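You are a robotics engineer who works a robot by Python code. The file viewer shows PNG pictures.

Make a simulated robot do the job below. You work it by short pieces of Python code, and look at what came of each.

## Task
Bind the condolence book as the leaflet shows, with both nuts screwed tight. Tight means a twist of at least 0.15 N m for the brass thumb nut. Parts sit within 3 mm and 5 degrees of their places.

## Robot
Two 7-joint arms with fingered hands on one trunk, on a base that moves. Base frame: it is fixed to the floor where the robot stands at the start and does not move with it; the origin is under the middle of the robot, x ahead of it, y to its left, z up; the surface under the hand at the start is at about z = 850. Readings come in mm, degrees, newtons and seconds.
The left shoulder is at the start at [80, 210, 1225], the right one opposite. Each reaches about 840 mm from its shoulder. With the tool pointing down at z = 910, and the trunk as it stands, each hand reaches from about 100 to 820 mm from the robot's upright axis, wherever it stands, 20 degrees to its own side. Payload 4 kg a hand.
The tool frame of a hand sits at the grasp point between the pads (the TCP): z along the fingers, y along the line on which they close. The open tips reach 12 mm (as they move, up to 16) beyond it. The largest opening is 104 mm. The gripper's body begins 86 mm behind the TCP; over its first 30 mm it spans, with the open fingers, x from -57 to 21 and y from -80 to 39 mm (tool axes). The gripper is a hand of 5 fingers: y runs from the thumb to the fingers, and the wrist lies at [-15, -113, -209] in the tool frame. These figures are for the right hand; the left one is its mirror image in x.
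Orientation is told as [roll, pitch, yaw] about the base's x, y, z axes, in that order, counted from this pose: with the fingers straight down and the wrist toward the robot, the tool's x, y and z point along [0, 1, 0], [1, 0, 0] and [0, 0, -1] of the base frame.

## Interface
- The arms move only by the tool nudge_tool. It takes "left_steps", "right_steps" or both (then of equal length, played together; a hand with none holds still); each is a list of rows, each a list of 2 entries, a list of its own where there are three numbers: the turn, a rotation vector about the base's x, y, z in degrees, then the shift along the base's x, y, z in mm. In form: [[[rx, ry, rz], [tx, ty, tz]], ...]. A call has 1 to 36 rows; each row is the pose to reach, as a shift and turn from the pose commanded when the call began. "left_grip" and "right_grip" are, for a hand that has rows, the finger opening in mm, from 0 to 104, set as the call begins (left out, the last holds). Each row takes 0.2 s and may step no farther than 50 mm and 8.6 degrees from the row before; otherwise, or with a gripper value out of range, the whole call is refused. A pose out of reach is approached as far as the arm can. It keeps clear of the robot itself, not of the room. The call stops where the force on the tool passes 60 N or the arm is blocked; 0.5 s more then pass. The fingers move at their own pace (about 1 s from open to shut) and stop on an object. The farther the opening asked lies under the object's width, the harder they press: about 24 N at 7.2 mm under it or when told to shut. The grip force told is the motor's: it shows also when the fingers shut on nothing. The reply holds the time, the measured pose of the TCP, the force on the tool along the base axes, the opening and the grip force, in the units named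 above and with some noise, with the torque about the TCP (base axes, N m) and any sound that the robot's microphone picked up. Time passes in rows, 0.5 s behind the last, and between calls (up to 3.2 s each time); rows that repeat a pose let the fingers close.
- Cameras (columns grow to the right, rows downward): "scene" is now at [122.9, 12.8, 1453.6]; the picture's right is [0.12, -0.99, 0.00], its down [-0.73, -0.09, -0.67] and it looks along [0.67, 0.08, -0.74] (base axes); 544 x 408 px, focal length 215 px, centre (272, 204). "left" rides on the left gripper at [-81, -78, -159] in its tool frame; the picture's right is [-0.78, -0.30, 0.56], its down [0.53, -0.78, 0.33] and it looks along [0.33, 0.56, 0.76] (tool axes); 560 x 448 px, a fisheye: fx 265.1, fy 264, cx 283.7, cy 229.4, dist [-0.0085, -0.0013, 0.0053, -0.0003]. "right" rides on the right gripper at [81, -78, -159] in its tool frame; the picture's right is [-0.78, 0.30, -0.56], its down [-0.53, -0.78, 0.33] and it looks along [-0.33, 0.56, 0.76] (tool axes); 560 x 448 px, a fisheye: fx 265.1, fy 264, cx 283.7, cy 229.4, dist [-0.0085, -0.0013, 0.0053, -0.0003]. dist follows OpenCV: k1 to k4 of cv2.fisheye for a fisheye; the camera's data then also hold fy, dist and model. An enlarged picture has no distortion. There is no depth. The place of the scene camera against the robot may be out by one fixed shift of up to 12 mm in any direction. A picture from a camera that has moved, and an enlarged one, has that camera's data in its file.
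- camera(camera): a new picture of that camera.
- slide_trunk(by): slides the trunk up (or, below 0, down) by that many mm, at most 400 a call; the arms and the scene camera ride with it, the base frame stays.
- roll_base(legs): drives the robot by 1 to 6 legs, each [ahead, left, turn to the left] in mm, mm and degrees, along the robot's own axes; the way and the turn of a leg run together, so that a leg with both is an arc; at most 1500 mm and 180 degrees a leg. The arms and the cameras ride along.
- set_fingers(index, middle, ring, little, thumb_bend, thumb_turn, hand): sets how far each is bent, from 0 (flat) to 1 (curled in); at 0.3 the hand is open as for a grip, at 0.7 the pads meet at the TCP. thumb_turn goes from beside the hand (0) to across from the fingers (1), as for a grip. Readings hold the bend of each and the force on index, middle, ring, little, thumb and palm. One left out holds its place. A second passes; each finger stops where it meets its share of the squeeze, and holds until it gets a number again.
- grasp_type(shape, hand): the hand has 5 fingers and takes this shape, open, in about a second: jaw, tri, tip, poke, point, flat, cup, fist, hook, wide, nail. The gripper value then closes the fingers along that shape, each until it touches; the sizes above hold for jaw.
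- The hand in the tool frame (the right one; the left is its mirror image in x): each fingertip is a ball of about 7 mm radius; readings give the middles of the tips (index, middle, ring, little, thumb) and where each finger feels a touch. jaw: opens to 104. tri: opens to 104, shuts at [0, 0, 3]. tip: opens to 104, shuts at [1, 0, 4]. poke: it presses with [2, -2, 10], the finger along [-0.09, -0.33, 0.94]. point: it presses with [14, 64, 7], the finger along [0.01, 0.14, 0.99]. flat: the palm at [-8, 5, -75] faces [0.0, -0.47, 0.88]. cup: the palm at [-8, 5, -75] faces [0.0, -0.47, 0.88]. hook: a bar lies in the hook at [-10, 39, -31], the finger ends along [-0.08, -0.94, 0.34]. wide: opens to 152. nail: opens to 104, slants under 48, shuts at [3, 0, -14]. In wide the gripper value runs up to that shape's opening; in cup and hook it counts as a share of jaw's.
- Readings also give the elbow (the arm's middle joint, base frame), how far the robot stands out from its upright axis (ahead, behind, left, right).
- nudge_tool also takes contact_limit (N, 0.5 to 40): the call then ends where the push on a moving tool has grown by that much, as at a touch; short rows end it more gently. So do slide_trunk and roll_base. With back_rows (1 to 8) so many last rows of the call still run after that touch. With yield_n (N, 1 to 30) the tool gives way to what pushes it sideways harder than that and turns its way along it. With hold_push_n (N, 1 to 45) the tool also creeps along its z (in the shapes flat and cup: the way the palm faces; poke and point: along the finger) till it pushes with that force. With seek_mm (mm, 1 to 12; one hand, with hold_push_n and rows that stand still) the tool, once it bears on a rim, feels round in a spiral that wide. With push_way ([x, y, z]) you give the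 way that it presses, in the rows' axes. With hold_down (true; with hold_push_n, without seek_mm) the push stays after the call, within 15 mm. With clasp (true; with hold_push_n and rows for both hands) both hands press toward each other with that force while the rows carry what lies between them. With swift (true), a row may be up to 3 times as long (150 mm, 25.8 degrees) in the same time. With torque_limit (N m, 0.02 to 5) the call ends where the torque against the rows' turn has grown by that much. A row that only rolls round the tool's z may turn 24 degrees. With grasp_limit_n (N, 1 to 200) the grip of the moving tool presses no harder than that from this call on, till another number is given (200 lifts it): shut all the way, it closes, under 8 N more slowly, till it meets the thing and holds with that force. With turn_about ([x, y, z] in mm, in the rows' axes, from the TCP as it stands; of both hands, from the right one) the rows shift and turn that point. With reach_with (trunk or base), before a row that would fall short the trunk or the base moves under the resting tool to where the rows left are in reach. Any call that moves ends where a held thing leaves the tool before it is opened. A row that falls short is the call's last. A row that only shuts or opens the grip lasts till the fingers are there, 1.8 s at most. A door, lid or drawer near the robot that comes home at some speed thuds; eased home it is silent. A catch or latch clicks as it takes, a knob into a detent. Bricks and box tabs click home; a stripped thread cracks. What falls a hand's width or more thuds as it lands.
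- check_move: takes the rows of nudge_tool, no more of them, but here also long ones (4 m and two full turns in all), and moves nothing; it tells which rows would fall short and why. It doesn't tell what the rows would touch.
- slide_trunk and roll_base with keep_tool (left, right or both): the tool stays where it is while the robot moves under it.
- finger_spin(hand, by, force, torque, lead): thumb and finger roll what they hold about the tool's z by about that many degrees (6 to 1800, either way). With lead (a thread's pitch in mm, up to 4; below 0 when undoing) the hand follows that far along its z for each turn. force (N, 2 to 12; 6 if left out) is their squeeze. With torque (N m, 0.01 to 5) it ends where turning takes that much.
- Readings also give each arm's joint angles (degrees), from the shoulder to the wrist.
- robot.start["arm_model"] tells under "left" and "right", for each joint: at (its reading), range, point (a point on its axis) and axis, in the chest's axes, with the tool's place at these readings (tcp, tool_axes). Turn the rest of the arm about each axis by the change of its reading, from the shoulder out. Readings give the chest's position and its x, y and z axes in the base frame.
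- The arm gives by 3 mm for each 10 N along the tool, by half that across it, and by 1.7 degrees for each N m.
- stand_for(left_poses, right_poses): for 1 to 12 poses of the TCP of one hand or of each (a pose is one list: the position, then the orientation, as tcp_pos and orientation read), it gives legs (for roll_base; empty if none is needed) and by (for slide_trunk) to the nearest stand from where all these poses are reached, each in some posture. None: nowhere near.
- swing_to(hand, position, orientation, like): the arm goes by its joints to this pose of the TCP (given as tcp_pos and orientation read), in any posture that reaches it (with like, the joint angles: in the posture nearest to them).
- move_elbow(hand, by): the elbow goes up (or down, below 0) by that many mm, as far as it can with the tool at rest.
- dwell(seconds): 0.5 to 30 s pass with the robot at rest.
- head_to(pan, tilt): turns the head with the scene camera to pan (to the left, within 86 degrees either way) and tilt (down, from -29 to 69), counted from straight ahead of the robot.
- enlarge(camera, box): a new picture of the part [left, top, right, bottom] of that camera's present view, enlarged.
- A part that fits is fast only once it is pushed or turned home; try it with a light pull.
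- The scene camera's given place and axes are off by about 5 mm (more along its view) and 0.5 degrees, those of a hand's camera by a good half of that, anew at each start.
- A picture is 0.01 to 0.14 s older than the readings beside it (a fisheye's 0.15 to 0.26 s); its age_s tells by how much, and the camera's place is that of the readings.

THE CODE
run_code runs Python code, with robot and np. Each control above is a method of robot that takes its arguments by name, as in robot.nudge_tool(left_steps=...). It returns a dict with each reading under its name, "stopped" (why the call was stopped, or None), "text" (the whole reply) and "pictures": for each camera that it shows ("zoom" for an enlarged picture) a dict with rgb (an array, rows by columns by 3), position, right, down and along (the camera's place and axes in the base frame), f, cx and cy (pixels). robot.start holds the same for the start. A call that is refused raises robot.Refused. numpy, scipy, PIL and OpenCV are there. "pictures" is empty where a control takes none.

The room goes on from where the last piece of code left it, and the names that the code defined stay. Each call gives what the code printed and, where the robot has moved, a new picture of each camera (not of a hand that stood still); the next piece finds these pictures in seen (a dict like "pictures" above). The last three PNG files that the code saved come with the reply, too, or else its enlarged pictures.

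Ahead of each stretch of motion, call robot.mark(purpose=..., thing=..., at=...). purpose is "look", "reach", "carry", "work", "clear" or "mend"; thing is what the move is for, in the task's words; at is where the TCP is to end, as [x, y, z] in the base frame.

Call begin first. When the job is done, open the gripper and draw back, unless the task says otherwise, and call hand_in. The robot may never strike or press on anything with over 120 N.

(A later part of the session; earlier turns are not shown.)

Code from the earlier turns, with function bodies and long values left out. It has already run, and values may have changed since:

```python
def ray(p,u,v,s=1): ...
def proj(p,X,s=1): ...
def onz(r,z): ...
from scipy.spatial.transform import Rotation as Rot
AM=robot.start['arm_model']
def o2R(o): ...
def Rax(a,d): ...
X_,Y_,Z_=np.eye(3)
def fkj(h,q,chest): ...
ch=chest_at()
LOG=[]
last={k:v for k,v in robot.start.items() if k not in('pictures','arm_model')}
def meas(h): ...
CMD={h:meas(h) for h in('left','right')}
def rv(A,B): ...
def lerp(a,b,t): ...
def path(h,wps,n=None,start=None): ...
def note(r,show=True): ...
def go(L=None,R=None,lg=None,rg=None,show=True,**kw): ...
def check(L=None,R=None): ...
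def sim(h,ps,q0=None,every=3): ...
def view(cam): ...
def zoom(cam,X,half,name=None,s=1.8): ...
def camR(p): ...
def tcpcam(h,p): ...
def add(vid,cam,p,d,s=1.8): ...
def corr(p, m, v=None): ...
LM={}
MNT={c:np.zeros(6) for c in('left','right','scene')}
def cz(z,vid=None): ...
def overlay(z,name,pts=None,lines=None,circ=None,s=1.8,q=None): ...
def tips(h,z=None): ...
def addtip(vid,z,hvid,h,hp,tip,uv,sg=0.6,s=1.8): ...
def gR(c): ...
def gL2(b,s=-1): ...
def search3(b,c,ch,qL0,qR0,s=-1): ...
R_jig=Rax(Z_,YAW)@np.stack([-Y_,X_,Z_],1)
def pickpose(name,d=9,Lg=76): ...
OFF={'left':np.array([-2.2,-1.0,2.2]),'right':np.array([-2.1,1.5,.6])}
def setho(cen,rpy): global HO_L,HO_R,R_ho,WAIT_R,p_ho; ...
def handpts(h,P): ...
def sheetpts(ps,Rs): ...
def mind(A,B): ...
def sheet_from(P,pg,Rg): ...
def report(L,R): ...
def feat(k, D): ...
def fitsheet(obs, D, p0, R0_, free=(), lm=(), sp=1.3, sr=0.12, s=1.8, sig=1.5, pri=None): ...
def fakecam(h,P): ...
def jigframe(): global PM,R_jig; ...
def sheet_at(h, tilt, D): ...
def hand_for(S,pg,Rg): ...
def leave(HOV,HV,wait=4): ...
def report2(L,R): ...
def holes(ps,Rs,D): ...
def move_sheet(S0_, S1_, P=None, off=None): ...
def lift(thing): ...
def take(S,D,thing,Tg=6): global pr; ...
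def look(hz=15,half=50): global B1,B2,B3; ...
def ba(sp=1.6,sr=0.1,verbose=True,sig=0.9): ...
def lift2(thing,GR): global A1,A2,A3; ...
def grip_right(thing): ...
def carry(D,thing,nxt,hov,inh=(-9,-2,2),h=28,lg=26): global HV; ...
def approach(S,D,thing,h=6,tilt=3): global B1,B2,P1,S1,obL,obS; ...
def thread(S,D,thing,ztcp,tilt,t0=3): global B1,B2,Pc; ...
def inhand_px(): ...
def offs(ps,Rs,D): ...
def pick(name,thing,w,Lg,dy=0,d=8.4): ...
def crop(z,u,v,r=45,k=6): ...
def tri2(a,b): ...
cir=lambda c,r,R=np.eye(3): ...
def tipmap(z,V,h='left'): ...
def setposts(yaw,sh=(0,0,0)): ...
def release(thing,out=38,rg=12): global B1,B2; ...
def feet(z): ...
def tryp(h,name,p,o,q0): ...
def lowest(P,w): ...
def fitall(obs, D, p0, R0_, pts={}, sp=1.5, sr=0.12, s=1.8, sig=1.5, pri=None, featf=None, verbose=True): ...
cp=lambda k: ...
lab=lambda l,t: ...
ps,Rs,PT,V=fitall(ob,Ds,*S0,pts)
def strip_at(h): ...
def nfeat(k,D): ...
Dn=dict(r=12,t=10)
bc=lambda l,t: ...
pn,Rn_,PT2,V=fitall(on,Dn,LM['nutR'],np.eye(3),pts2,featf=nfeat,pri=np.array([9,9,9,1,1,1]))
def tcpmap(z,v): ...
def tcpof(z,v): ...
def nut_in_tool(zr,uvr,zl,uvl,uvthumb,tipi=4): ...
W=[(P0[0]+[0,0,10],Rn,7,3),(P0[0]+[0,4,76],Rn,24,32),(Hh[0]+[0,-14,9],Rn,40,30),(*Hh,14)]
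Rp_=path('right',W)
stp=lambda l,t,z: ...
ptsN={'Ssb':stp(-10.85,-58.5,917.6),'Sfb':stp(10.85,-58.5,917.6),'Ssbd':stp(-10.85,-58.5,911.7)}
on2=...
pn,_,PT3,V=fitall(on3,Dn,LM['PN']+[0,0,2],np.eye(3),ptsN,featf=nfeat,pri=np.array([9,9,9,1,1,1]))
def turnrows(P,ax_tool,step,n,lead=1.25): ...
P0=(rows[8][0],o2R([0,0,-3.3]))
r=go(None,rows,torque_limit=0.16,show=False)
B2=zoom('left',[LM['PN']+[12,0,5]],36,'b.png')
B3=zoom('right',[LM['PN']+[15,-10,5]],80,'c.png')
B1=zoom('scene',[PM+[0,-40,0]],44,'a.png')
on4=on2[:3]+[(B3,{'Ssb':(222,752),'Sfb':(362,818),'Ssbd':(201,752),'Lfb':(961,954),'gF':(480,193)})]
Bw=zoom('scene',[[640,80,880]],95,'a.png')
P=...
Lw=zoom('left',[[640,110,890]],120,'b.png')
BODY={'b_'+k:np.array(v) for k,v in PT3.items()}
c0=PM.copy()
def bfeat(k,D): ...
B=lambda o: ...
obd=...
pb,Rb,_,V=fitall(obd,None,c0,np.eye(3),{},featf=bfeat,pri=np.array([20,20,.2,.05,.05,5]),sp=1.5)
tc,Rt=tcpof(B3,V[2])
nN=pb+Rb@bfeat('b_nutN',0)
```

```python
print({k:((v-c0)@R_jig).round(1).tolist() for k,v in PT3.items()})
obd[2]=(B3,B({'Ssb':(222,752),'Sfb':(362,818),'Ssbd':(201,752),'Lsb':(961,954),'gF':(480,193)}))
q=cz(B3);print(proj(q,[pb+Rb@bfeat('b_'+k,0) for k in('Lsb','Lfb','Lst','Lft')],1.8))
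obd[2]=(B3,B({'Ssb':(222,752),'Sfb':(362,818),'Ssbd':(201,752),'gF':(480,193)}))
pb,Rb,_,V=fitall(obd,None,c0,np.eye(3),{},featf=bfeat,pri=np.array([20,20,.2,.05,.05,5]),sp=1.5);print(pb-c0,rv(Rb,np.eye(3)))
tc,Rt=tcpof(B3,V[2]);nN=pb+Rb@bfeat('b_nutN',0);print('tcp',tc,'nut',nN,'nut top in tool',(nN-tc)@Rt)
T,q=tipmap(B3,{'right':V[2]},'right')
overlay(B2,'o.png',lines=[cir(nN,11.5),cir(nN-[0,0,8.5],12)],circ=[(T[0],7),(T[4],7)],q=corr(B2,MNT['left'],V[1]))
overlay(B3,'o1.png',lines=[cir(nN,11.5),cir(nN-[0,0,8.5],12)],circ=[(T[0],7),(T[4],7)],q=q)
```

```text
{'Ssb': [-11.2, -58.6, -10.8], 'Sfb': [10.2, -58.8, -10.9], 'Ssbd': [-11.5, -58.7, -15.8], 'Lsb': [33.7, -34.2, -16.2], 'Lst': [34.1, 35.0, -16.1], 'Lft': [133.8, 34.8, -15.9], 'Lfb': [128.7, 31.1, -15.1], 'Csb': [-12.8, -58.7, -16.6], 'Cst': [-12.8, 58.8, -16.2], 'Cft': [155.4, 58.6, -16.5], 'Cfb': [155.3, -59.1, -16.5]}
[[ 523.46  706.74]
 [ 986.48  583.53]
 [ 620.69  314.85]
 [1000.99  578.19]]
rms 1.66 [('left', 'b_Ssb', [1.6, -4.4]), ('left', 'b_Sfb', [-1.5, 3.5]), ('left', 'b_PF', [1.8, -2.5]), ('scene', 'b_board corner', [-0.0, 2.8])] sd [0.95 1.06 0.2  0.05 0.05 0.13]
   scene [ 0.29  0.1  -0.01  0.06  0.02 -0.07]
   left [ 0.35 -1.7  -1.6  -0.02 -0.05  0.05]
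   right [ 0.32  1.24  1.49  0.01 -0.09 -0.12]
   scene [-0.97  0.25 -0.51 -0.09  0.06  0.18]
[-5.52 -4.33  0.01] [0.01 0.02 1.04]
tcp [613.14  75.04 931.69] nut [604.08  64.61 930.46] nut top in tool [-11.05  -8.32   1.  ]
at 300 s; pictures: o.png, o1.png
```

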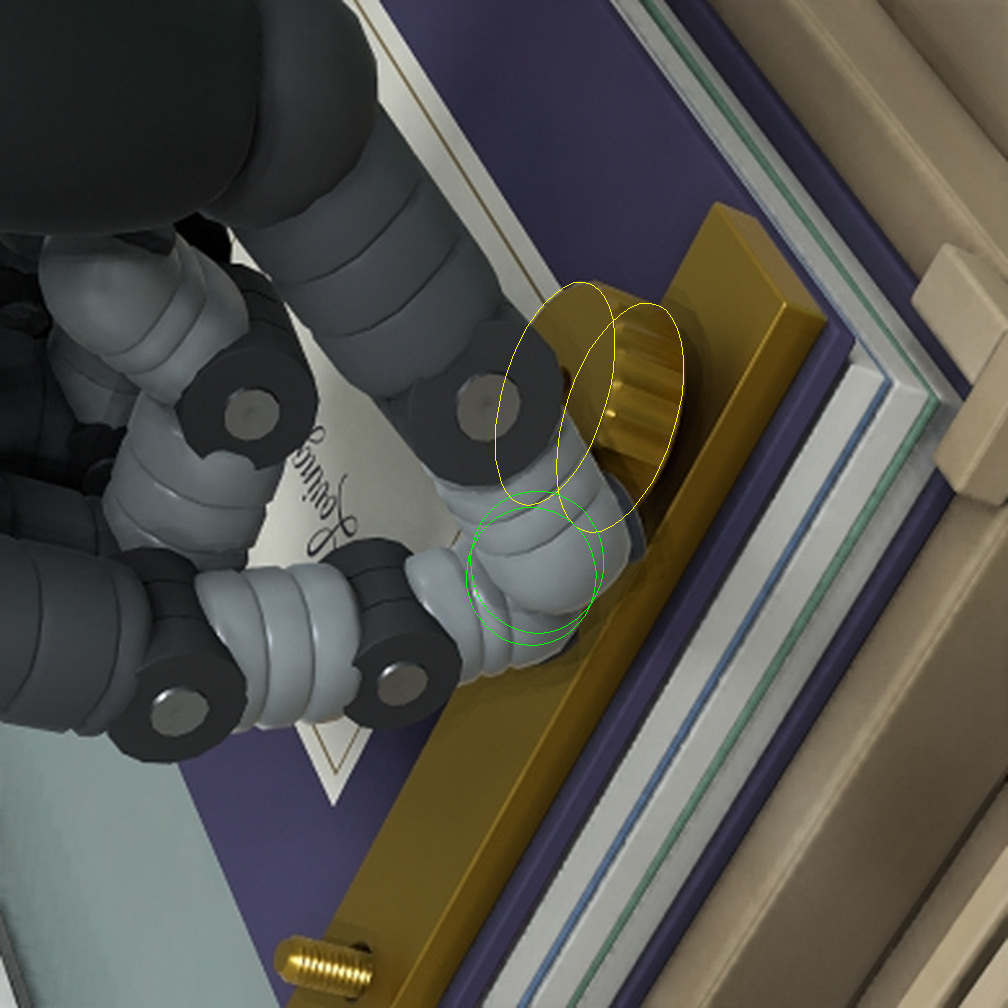

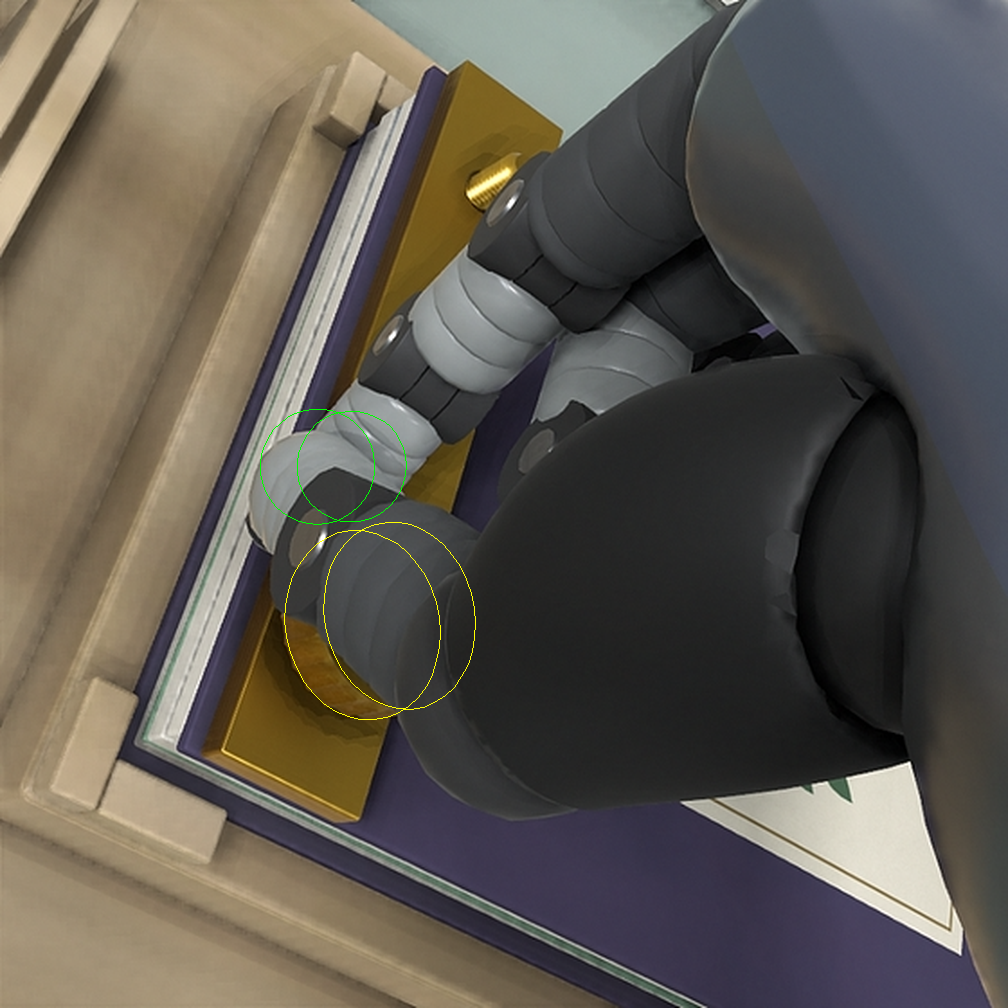

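```python
def shiftmap(pb,Rb,c0):
    Rz=Rax(Z_,rv(Rb,np.eye(3))[2]);f=lambda v:np.r_[(pb+Rz@(v-c0))[:2],v[2]]
    for k in LM:LM[k]=f(LM[k])
    for dct in(PT,PT2,PT3):
        for k in dct:dct[k]=f(dct[k])
    jigframe()
shiftmap(pb,Rb,c0);PT3['Lfb']=PT['Lfb'].copy();print(LM['PN'],LM['PF'],LM['nutB'],np.degrees(np.arctan2(R_jig[1,1],R_jig[0,1])))
sc=cz(view('scene'))
print('table edge',[onz(ray(sc,u,v),850).round() for u,v in((200,236),(300,253),(380,267))])
CMD['right']=(np.array([614.0,73.0,929.8]),o2R([0.3,-.3,-4.1]));P0=CMD['right']
Rb87=o2R([0,0,87]);Hb=(np.r_[LM['nutB'][:2]-[130,0],950]-OFF['right'],Rb87)
W=[(P0[0]+[1,2,26],P0[1],12,10),(Hb[0]+[5,25,8],lerp(P0,Hb,.8)[1],35,25),(*Hb,25)]
Rp_=path('right',W);sim('right',Rp_);check(None,Rp_)
print(min(round(mind(handpts('right',b),handpts('left',CMD['left']))) for b in Rp_))
```

```text
[604.08  64.62 928.14] [678.99  60.59 928.19] [717.09 -47.56 877.3 ] -3.0747202351392535
Traceback (most recent call last):
  File "code171", line 8, in <module>
    sc=cz(view('scene'))
  File "code19", line 2, in cz
    def cz(z,vid=None): return corr(z,MNT[z['cam']],VE.get(vid))
                                          ~^^^^^^^
KeyError: 'cam'
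at 300 s; pictures: none, as the robot has not moved
```

```python
sc=view('scene');sc['cam']='scene';sc=cz(sc)
print('table edge',[onz(ray(sc,u,v),850).round() for u,v in((200,236),(300,254),(380,268))])
CMD['right']=(np.array([614.0,73.0,929.8]),o2R([0.3,-.3,-4.1]));P0=CMD['right']
Rb87=o2R([0,0,87]);Hb=(np.r_[LM['nutB'][:2]-[130,0],950]-OFF['right'],Rb87)
W=[(P0[0]+[1,2,26],P0[1],12,10),(Hb[0]+[5,25,8],lerp(P0,Hb,.8)[1],35,25),(*Hb,25)]
Rp_=path('right',W);sim('right',Rp_);check(None,Rp_)
print(min(round(mind(handpts('right',b),handpts('left',CMD['left']))) for b in Rp_))
Zb=zoom('scene',[[400,0,100]],170,'a.png')
```

```text
table edge [array([510., 316., 850.]), array([482., -23., 850.]), array([ 464., -263.,  850.])]
Traceback (most recent call last):
  File "code172", line 6, in <module>
    Rp_=path('right',W);sim('right',Rp_);check(None,Rp_)
                        ~~~^^^^^^^^^^^^^
  File "code13", line 4, in sim
    q,e,P=ik(h,p,R,q,ch,it=14,w=0.01)
          ~~^^^^^^^^^^^^^^^^^^^^^^^^^
  File "code7", line 24, in ik
    pos,Rt,P,J=fkj(h,q,chest)
               ~~~^^^^^^^^^^^
  File "code7", line 15, in fkj
    p=PT[h][i];P.append(R@p+t);A.append(R@AX[h][i])
      ~~^^^
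KeyError: 'right'
at 300 s; pictures: none, as the robot has not moved
```

```python
TP=dict(PT)
PT={h:np.array(AM[h]['point'],float) for h in('left','right')}
print(fkj('right',np.array(last['right_joint angles']),ch)[0],last['right_tcp_pos'])
sim('right',Rp_);check(None,Rp_)
print(min(round(mind(handpts('right',b),handpts('left',CMD['left']))) for b in Rp_))
Zb=zoom('scene',[[400,0,100]],170,'a.png')
```

```text
[609.52  72.81 936.72] [613.0, 73.8, 931.1]
0 [614.  74. 939.] [ -8.  65. -61.  57.  21. -79.  61.] 0.0 elb [ 347. -188. 1091.] wr [ 541.   63. 1092.]
3 [612.  61. 956.] [ -2.  65. -61.  63.  26. -77.  49.] 0.0 elb [ 348. -216. 1091.] wr [ 542.   37. 1109.]
6 [607.  36. 956.] [  7.  63. -61.  69.  38. -70.  26.] 0.0 elb [ 338. -259. 1082.] wr [ 549.   -9. 1109.]
9 [603.  11. 956.] [ 14.  63. -61.  68.  53. -67.  -0.] 0.0 elb [ 331. -288. 1081.] wr [ 561.  -50. 1109.]
12 [598. -14. 956.] [ 17.  64. -59.  63.  69. -70. -28.] 0.0 elb [ 329. -302. 1087.] wr [ 577.  -85. 1110.]
15 [594. -35. 953.] [ 17.  66. -58.  56.  80. -76. -50.] 0.0 elb [ 334. -303. 1096.] wr [ 593. -108. 1106.]
18 [591. -49. 948.] [ 16.  68. -58.  50.  85. -80. -63.] 0.0 elb [ 338. -301. 1104.] wr [ 602. -121. 1102.]
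every row is in reach
right fingertips at the last pose, as now bent (base frame): [[588.0, -43.0, 948.0], [598.0, -54.0, 1002.0], [615.0, -58.0, 1009.0], [626.0, -60.0, 1014.0], [582.0, -49.0, 952.0]]
75
at 300 s; pictures: scene, a.png
```

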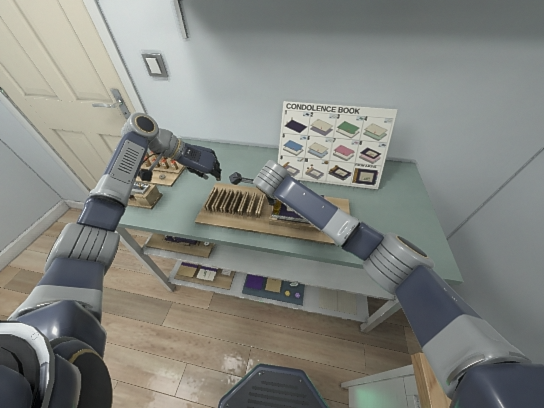

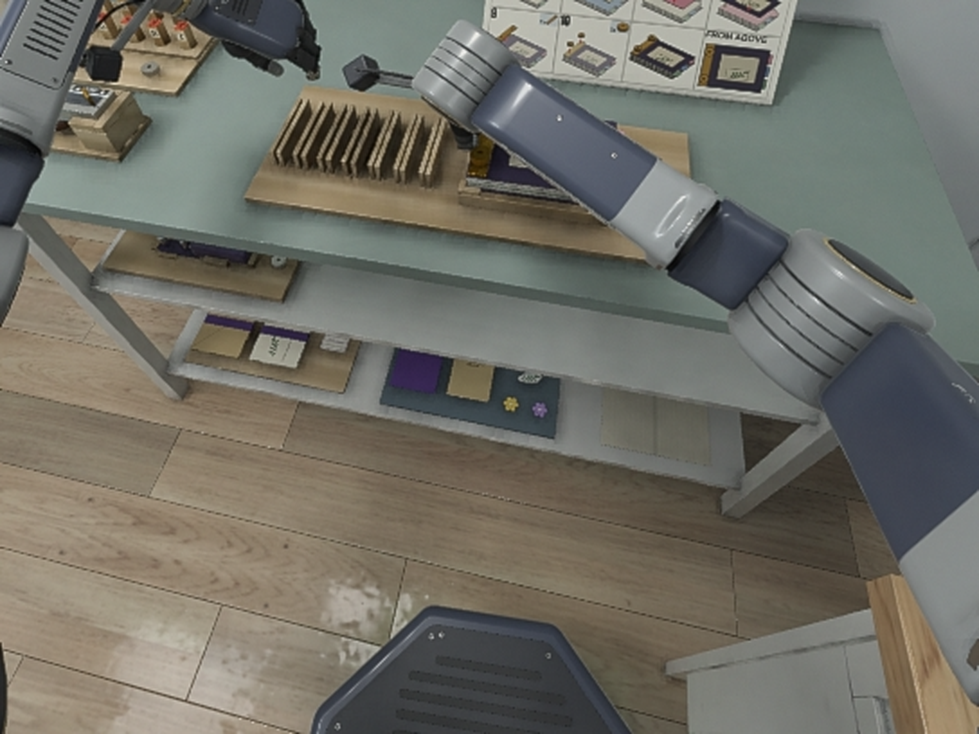

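```python
Hb=(np.r_[LM['nutB'][:2]-[115,0],945]-OFF['right'],Rb87)
W=[(P0[0]+[1,2,26],P0[1],12,10),(Hb[0]+[2,25,10],lerp(P0,Hb,.8)[1],38,25),(*Hb,28)]
Rp_=path('right',W);print(len(Rp_))
robot.mark(purpose='reach',thing='brass thumb nut',at=[float(LM['nutB'][0]),float(LM['nutB'][1]),877.5])
r=go(None,Rp_)
if not r['stopped']:
    b0=np.array(r['robot x, y, heading']);pr={h:meas(h) for h in('left','right')}
    r=robot.roll_base(legs=[[115,0,0]]);note(r,False);print(r['stopped'],b0,r['robot x, y, heading'],r['chest position'],r['right_tcp_pos'],r['right_orientation'],r['left_tcp_pos'],r['time'])
    B1=zoom('scene',[LM['nutB']+[-30,0,20]],50,'a.png');B3=zoom('right',[LM['nutB']+[-20,10,10]],100,'c.png');B2=zoom('left',[PM+[20,-30,-10]],60,'b.png')
```

```text
18
STOPPED stopped in row 4 (right hand): the held thing left the tool; the commanded pose is now the measured one
left [642.6 286.1 998.4] err [-2.17  2.5   0.82] [-0.1   0.01 -0.3 ] F [-1.2, -0.2, 0.6] M [0.0, 0.05, -0.01] w 27.6 0.1 ff [0.1, 0.0, 0.0, 0.0, 0.0, 0.0] q [  38.   70.  -46.   48.   85.  -87. -104.]
right [611.9  74.6 950.1] err [  5.81 123.16   6.6 ] [  0.71   0.04 -90.9 ] F [0.3, 0.1, -0.3] M [0.01, 0.01, -0.04] w 9.9 0.1 ff [0.0, 0.0, 0.0, 0.0, 0.1, 0.0] q [ -8.  65. -60.  60.  21. -82.  61.]
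t 301.6 [4.5, 1.5, 1225.7] {"right joints allow a turn about the tool's z of": [50.0, -100.0], 'stopped in row 4 (right hand)': 'the held thing left the tool; the commanded pose is now the measured one'}
at 302 s; pictures: scene, right
```

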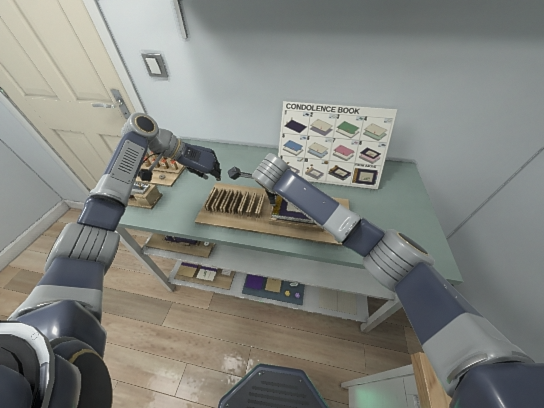

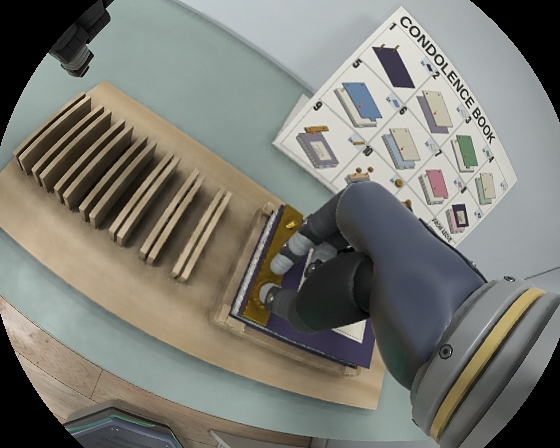

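```python
CMD['right']=(meas('right')[0]+[1.2,0,-1.4],o2R(np.array(last['right_orientation'])-[.3,0,0]));P0=CMD['right']
W=[(lerp(P0,Hb,.5)[0]+[0,0,10],lerp(P0,Hb,.5)[1],40,40),(*Hb,36)]
Rp_=path('right',W);print(len(Rp_))
robot.mark(purpose='reach',thing='brass thumb nut',at=[float(LM['nutB'][0]),float(LM['nutB'][1]),877.5])
r=go(None,Rp_,rg=36)
if not r['stopped']:
    b0=np.array(r['robot x, y, heading']);pr={h:meas(h) for h in('left','right')}
    r=robot.roll_base(legs=[[115,0,0]]);note(r,False);print(r['stopped'],b0,r['robot x, y, heading'],r['chest position'],r['right_tcp_pos'],r['right_orientation'],r['left_tcp_pos'],r['time'])
    B1=zoom('scene',[LM['nutB']+[-30,0,20]],50,'a.png');B3=zoom('right',[LM['nutB']+[-20,10,10]],100,'c.png');B2=zoom('left',[PM+[20,-30,-10]],60,'b.png')
```

```text
16
left [643.6 284.1 999. ] err [-1.17  0.5   1.42] [-0.01 -0.1  -0.3 ] F [-0.4, -0.9, 0.2] M [0.02, 0.01, 0.01] w 27.6 0.1 ff [0.0, 0.0, 0.1, 0.1, 0.2, 0.0] q [  38.   70.  -46.   48.   85.  -87. -104.]
right [605.6 -50.1 945.5] err [-0.49 -1.54  2.  ] [ 0.44  0.78 -0.2 ] F [0.6, 0.3, -0.4] M [-0.02, -0.02, -0.06] w 34.9 0.0 ff [0.1, 0.1, 0.0, 0.1, 0.0, 0.0] q [ 13.  68. -52.  45.  81. -83. -66.]
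t 305.3 [3.7, 0.2, 1224.8] {"right joints allow a turn about the tool's z of": [180.0, -30.0]}
None [-5.3  5.2 -0.1] [116.8, -2.3, -0.1] [119.4, 1.9, 1223.7] [721.8, -50.0, 944.9] [0.6, -0.3, 87.2] [759.3, 285.0, 1000.6] 307.2
at 307 s; pictures: scene, right, left, a.png, c.png, b.png
```

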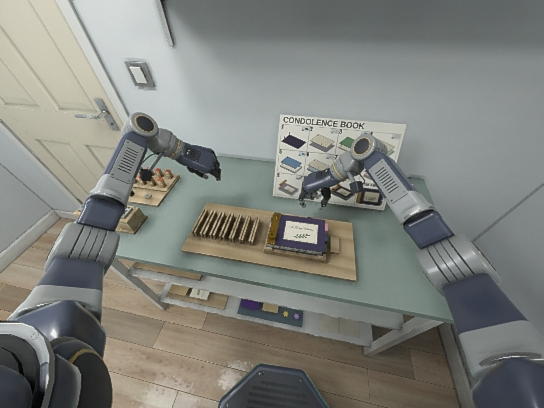

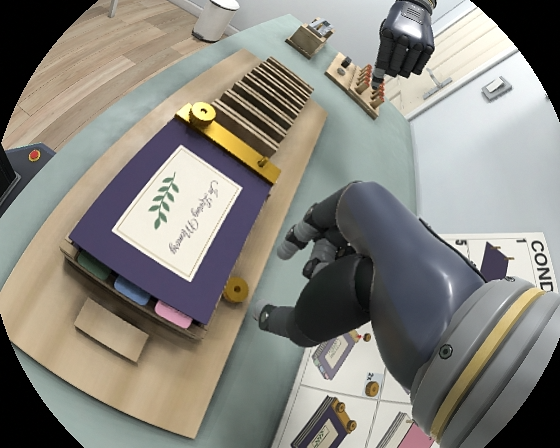

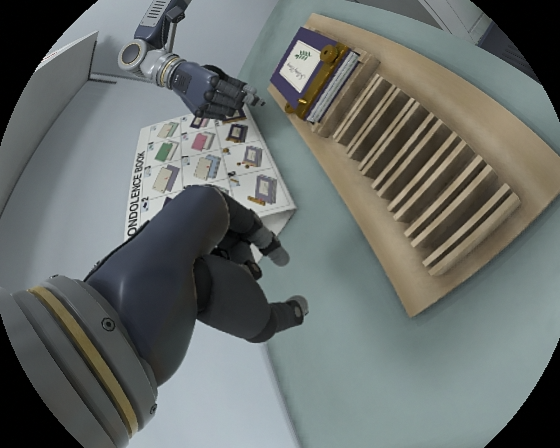

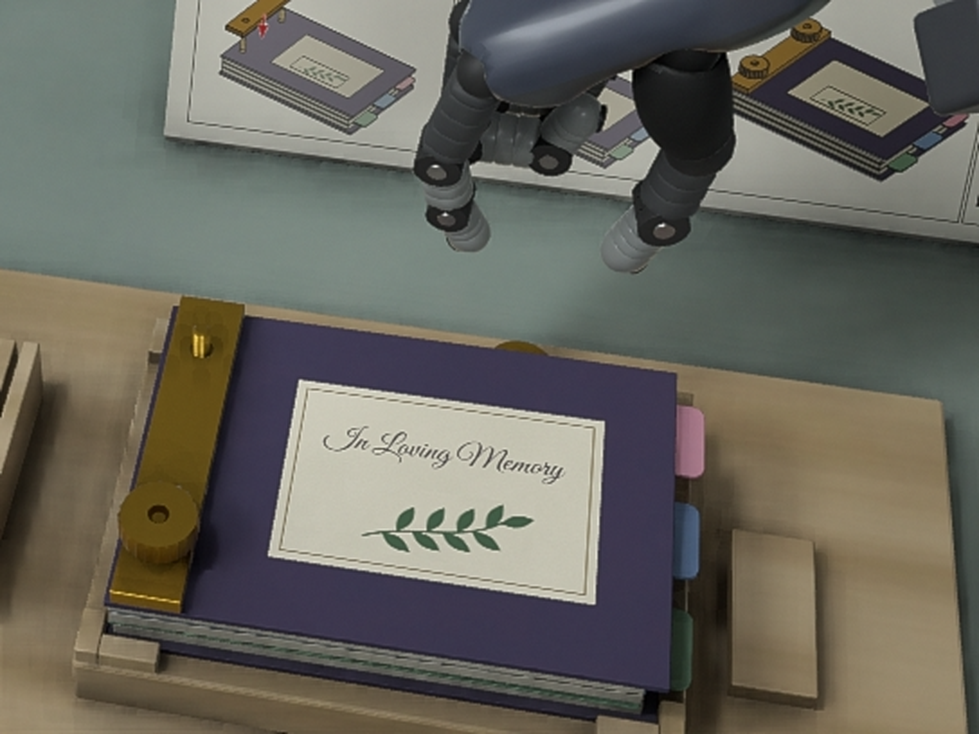

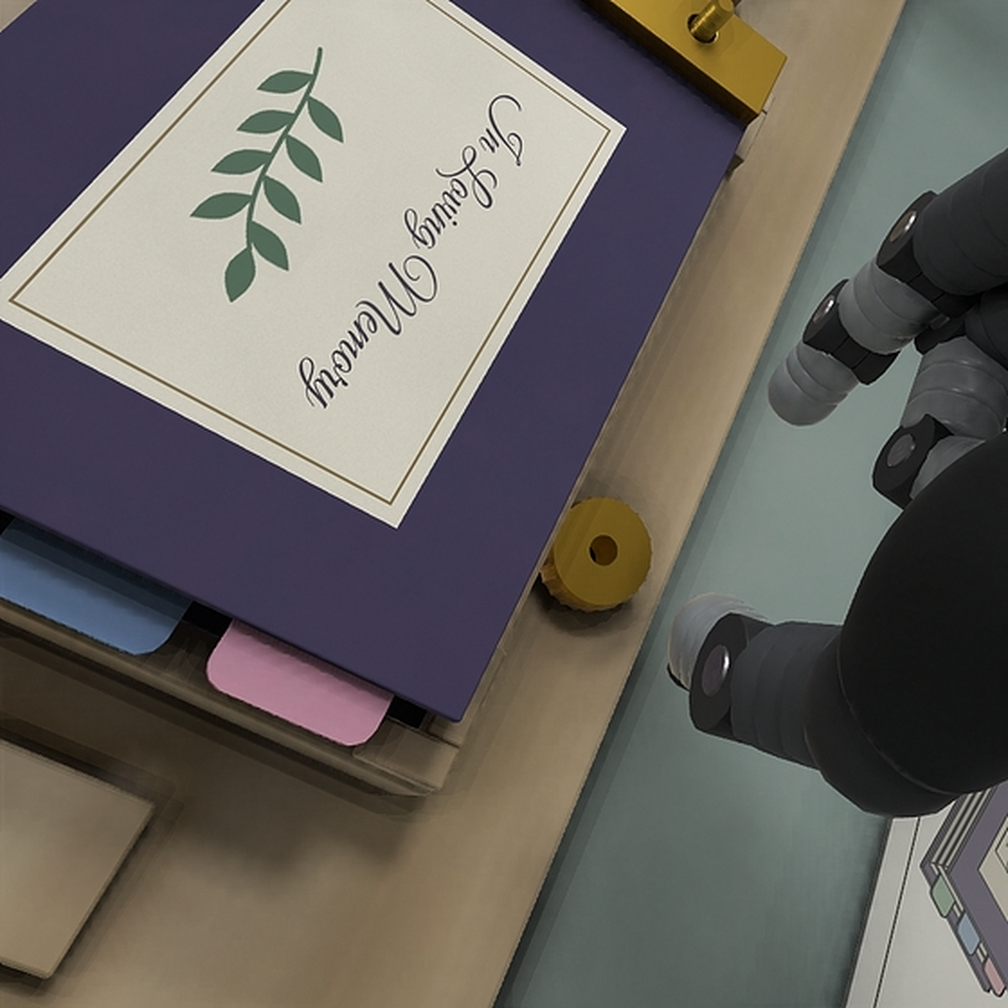

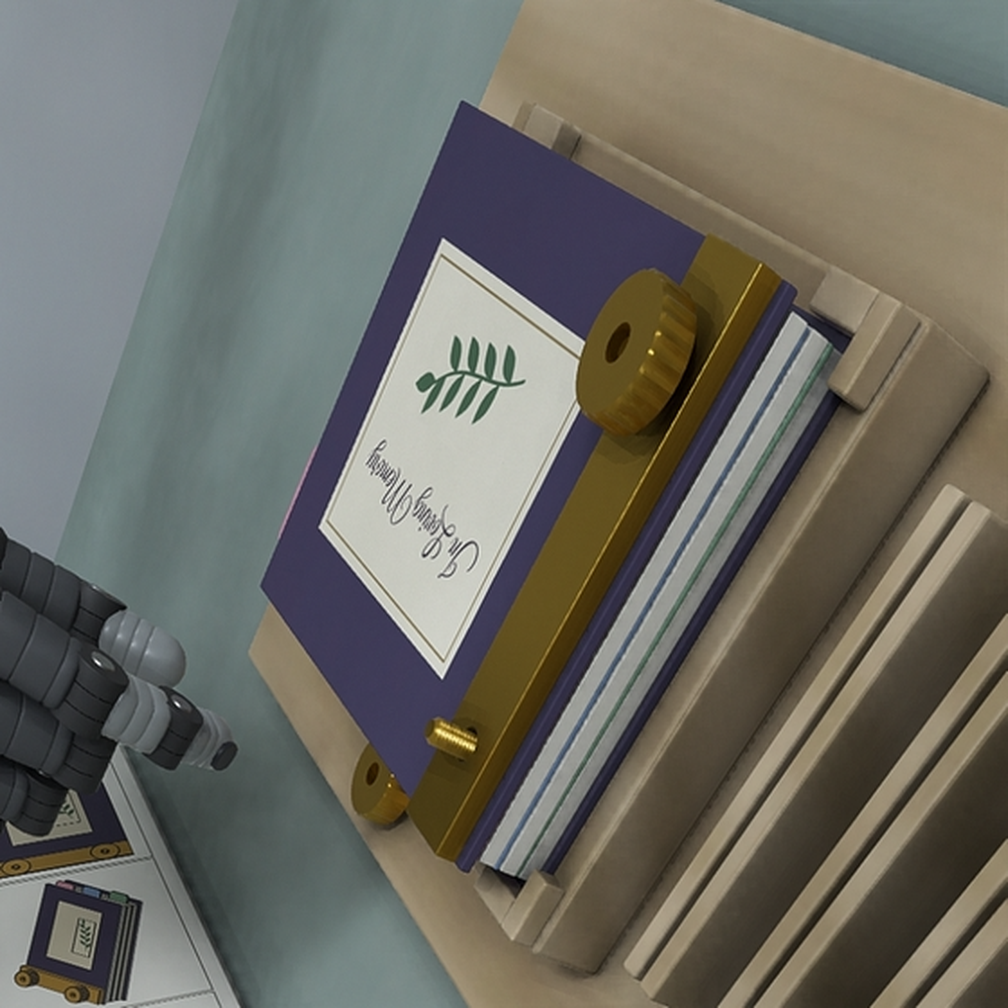

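```python
dB=np.array([115.9,0.3,0])
for h in('left','right'):CMD[h]=(CMD[h][0]+dB,CMD[h][1])
ch=(np.array(last['chest position'])-[2.5,0,-1.5],np.eye(3))
for k in('Lsb','Lst','Lft','Lfb','Csb','Cst','Cft','Cfb'):LM[k]=TP[k].copy()
for k in('Ssb','Sfb','Ssbd'):LM[k]=PT3[k].copy()
LM['nutN']=LM['PN']+[0,0,2.3]
print({k:((LM[k]-PM)@R_jig).round(1).tolist() for k in('Lsb','Lst','Lft','Lfb','Csb','Cst','Cft','Cfb','Ssb','Sfb')})
tie={k:(LM[k],[.5,.5,.4]) for k in('Lsb','Lst','Lft','Lfb','Csb','Cst','Cft','Cfb','Ssb','Sfb')}
onb=[(B1,{'Lst':(299,380),'Lft':(605,421),'Lfb':(596,604),'Lsb':(268,556),'Cft':(677,373),'Cfb':(669,690),'nutN':(158,514),'Ssb':(111,595),'Sfb':(182,601)}),
     (B2,{'top':(372,774),'nutN':(620,342),'PF':(433,730),'Lfb':(442,238),'Lft':(318,527),'Lst':(444,678),'Cfb':(462,100),'Cft':(261,585),'Ssb':(763,261),'Sfb':(707,235)}),
     (B3,{'top':(604,550),'Lst':(628,128),'Lft':(398,528),'Cft':(459,718),'gF':(705,27)})]
pn,_,TP2,V=fitall(onb,Dn,LM['nutB'],np.eye(3),tie,featf=nfeat,pri=np.array([9,9,9,1,1,1]),sp=3,sr=.2);print('nut',pn,'jig frame',(pn-PM)@R_jig)
tc,Rt=tcpof(B3,V[2]);print('tcp',tc,CMD['right'][0],'nut in tool',(pn-tc)@Rt,last['right_fingertips'])
T,q=tipmap(B3,{'right':V[2]},'right')
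overlay(B1,'o.png',lines=[cir(pn,11.5)],circ=[(T[0],7),(T[4],7)],q=corr(B1,MNT['scene'],V[0]))
overlay(B2,'o1.png',lines=[cir(pn,11.5),cir(pn-[0,0,8.5],12)],circ=[(T[0],7),(T[4],7)],q=corr(B2,MNT['left'],V[1]))
```

```text
{'Lsb': [33.6, -33.7, -16.4], 'Lst': [34.1, 35.2, -16.2], 'Lft': [133.5, 34.6, -16.4], 'Lfb': [132.8, -34.6, -16.4], 'Csb': [-12.8, -58.7, -16.6], 'Cst': [-12.8, 58.8, -16.2], 'Cft': [155.4, 58.6, -16.5], 'Cfb': [155.3, -59.1, -16.5], 'Ssb': [-11.2, -58.6, -10.8], 'Sfb': [10.2, -58.8, -10.9]}
rms 0.59 [] sd [0.4  0.43 0.55 1.   1.   1.  ]
   scene [ 0.13 -0.1  -0.25  0.01  0.08 -0.06]
   left [-1.06 -2.52 -1.02  0.17 -0.04  0.05]
   right [-0.61  0.25  0.44 -0.04 -0.03  0.19]
nut [717.07 -48.72 876.87] jig frame [107.12  81.4  -51.3 ]
tcp [718.92 -49.72 944.43] [721.99 -48.26 943.5 ] nut in tool [ 1.33  0.34 67.58] [[0.6, 24.6, 4.0], [-9.0, -4.2, -47.0], [-25.1, -7.2, -55.6], [-36.5, -8.3, -62.2], [-0.3, -26.1, 2.7]]
at 307 s; pictures: o.png, o1.png
```

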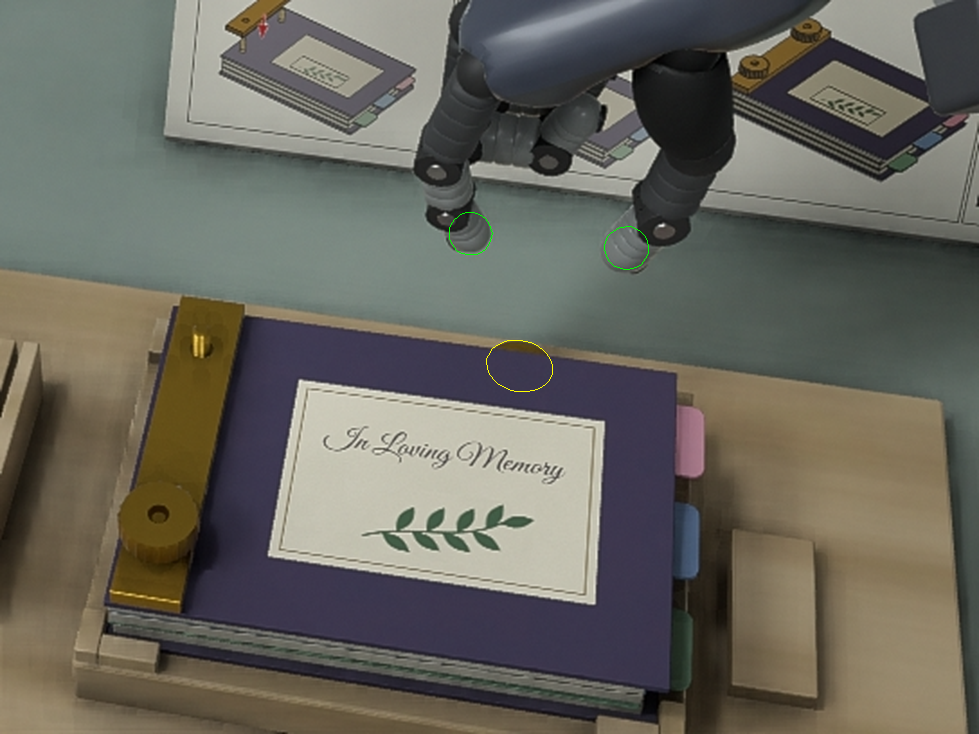

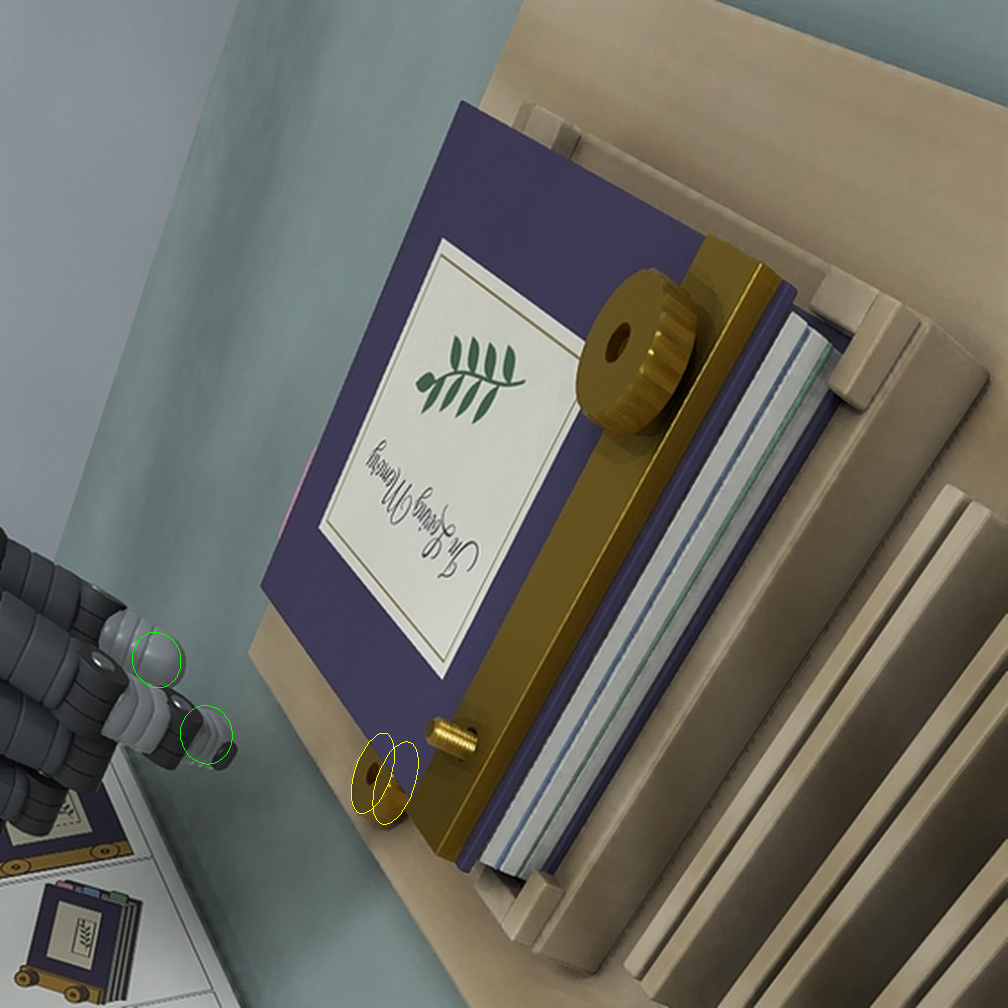

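```python
Rg=Rot.from_rotvec(rv(Rb87,Rt)*.7,degrees=True).as_matrix()@CMD['right'][1];print(rv(Rt,Rb87))
gn=pn-Rb87@[0.1,-1.2,-.3];Pg=(CMD['right'][0]+gn-tc,Rg);print(gn,Pg[0])
robot.mark(purpose='reach',thing='brass thumb nut',at=[float(x) for x in gn])
Rp_=path('right',[(Pg[0]+[0,0,44],Rg,12,6),(Pg[0]+[0,0,12],Rg,12,3),(*Pg,6)]);r=go(None,Rp_+[Rp_[-1]],show=False);print(len(Rp_),r['stopped'],r['right_contact_force'],r['right_finger forces'],r['right_width'],r['right_fingertips'],meas('right')[0])
B3=zoom('right',[pn+[-10,0,10]],85,'c.png');B2=zoom('left',[pn+[-10,0,10]],30,'b.png');B1=zoom('scene',[pn+[-20,0,20]],30,'a.png')
```

```text
[0.5  0.46 0.3 ]
[717.23 -47.53 876.57] [720.29 -46.07 875.64]
8 None [0.3, 0.5, -0.3] [0.2, 0.0, 0.1, 0.0, 0.1, 0.0] 34.9 [[0.6, 24.6, 4.0], [-9.0, -4.2, -47.0], [-25.1, -7.2, -55.6], [-36.5, -8.3, -62.2], [-0.3, -26.1, 2.7]] [719.5 -48.2 876.6]
at 309 s; pictures: scene, right, c.png, b.png, a.png
```

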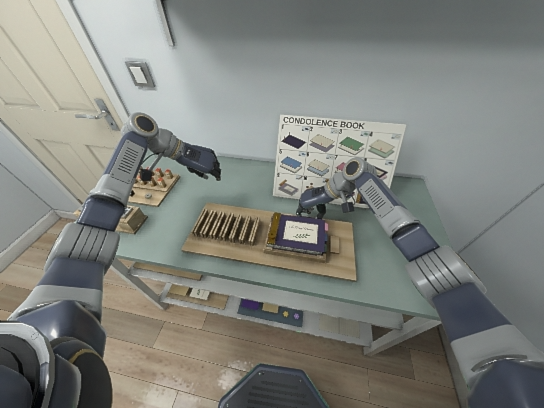

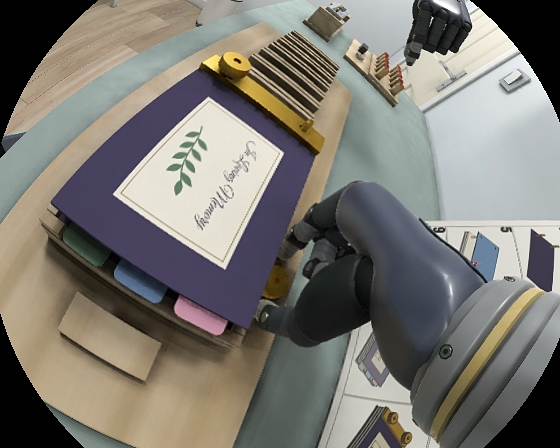

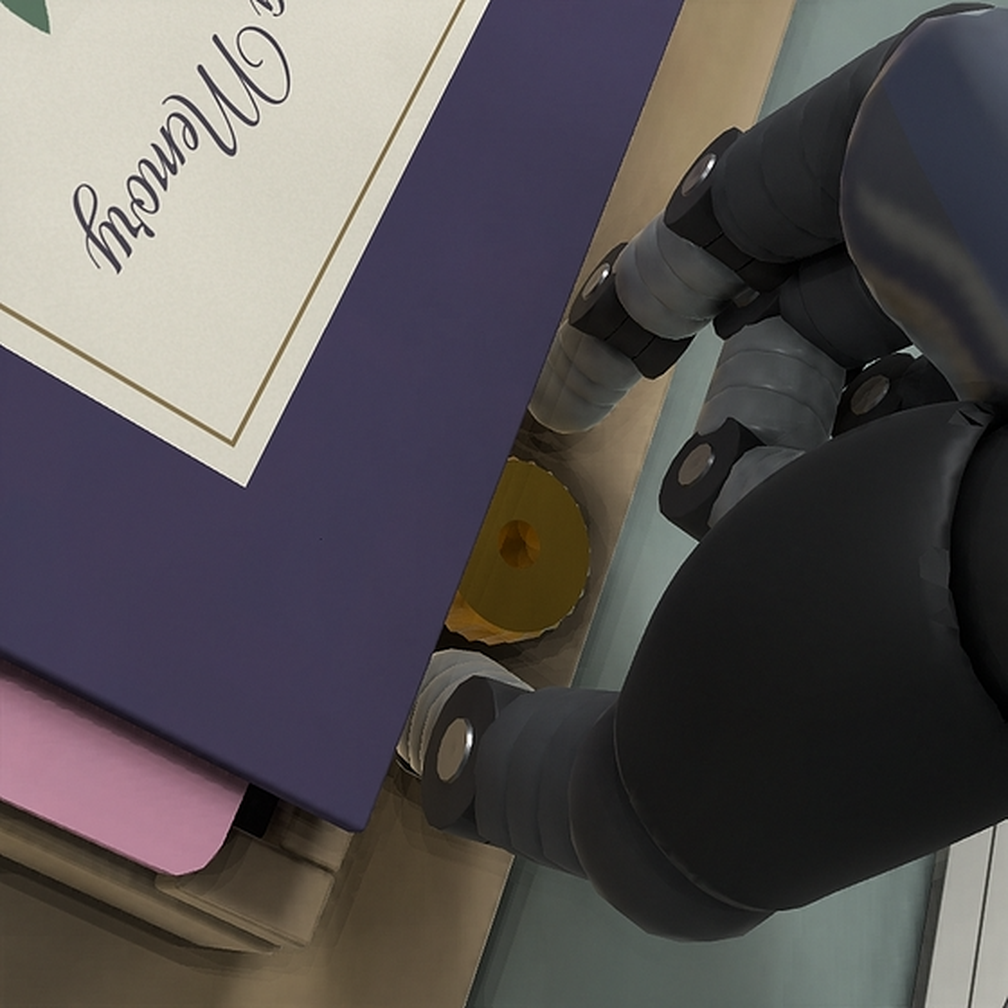

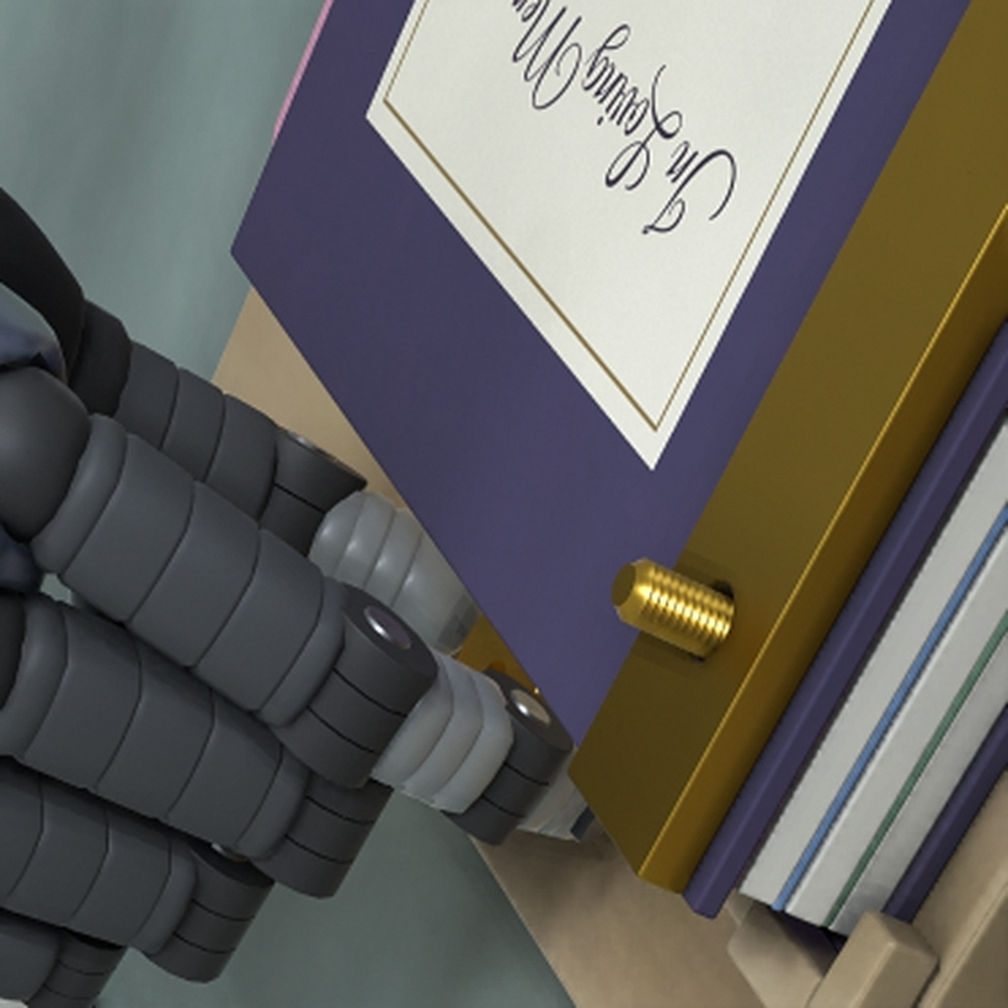

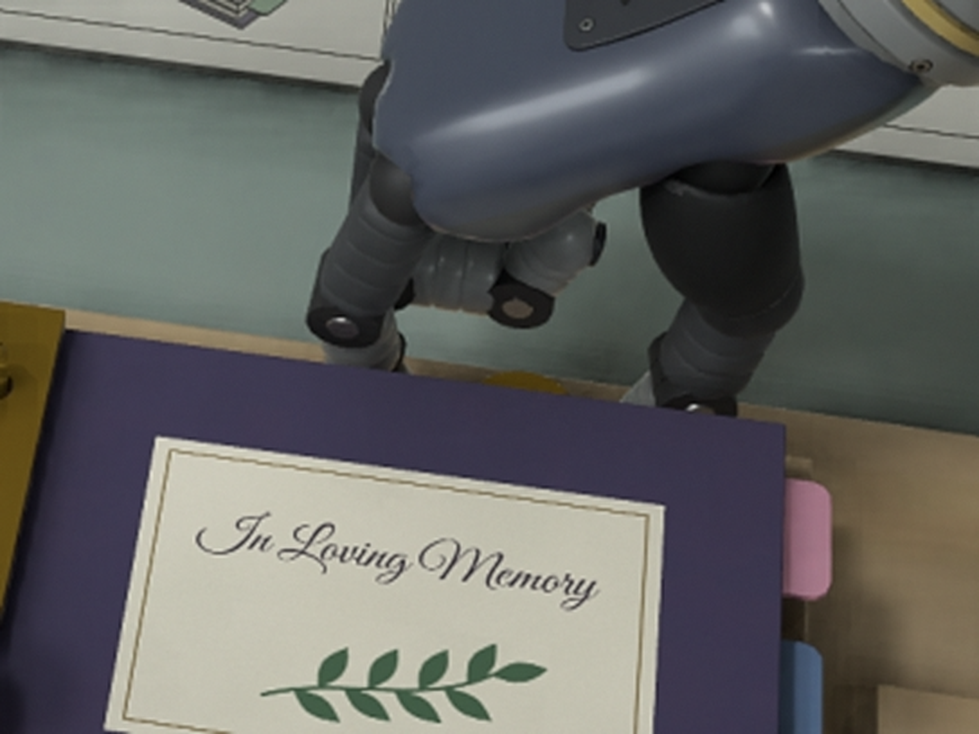

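```python
onb2=onb+[(B3,{'top':(519,544),'Lft':(246,487),'Cft':(360,826)})]
pn,_,TP2,V=fitall(onb2,Dn,LM['nutB'],np.eye(3),tie,featf=nfeat,pri=np.array([9,9,9,1,1,1]),sp=3,sr=.2);print('nut',pn)
tc,Rt=tcpof(B3,V[3]);print('tcp',tc,CMD['right'][0],'nut in tool',(pn-tc)@Rt)
```

```text
rms 0.59 [] sd [0.37 0.37 0.52 1.   1.   1.  ]
   scene [ 0.17 -0.11 -0.29  0.01  0.08 -0.06]
   left [-1.01 -2.57 -1.02  0.17 -0.02  0.05]
   right [-0.52  0.31  0.45 -0.05  0.    0.18]
   right [-3.46  0.71  4.76  0.06 -0.05  0.05]
nut [717.   -48.85 876.65]
tcp [716.29 -47.54 880.15] [720.29 -46.07 875.64] nut in tool [-0.78 -1.27  3.51]
at 309 s; pictures: none, as the robot has not moved
```

```python
q=cz(B3);o,dn=ray(q,519,544,1.8);T=tips('right',B3);pt,Rt=tcpcam('right',B3);tcp=(T-np.array(last['right_fingertips'])@Rt.T).mean(0)
ot,dt=(o-tcp)@Rt,dn@Rt
for zt in(-2,0,2,3.5):print(zt,ot+dt*(zt-ot[2])/dt[2])
X=o+dn*(0-ot[2])/dt[2];X2=o+dn*(3.5-ot[2])/dt[2]
overlay(B3,'o.png',lines=[cir(X,11.15),cir(X-[0,0,8.5],12)],q=q)
# scene: finger joints seen at hover and now give the true descent
sc0=onb[0][0];print(proj(cz(sc0),[LM['Lft']],1.8),proj(cz(B1),[LM['Lft']],1.8))
for nm,uv0,uv1 in(('index mid joint',(437,172),(340,326)),('thumb joint',(664,231),(697,412))):
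    r0=ray(cz(sc0),*uv0,1.8);r1=ray(cz(B1),*uv1,1.8)
    zj=944.4+(27 if nm[0]=='i' else 9)
    a=onz(r0,zj);print(nm,a,[ (dz,(onz(r1,zj-dz)-a).round(1)[:2]) for dz in(64,66,68,70)])
```

```text
-2 [ 2.06 -3.9  -2.  ]
0 [ 1.06 -2.98  0.  ]
2 [ 0.06 -2.06  2.  ]
3.5 [-0.7  -1.36  3.5 ]
[[606.85 425.28]] [[668.93 511.76]]
index mid joint [718.05 -11.05 971.4 ] [(64, array([-6. ,  3.4])), (66, array([-4.4,  3.4])), (68, array([-2.7,  3.3])), (70, array([-1. ,  3.2]))]
thumb joint [717.52 -85.54 953.4 ] [(64, array([-4.9,  3.2])), (66, array([-3.2,  2.8])), (68, array([-1.6,  2.5])), (70, array([0. , 2.1]))]
at 309 s; pictures: o.png
```

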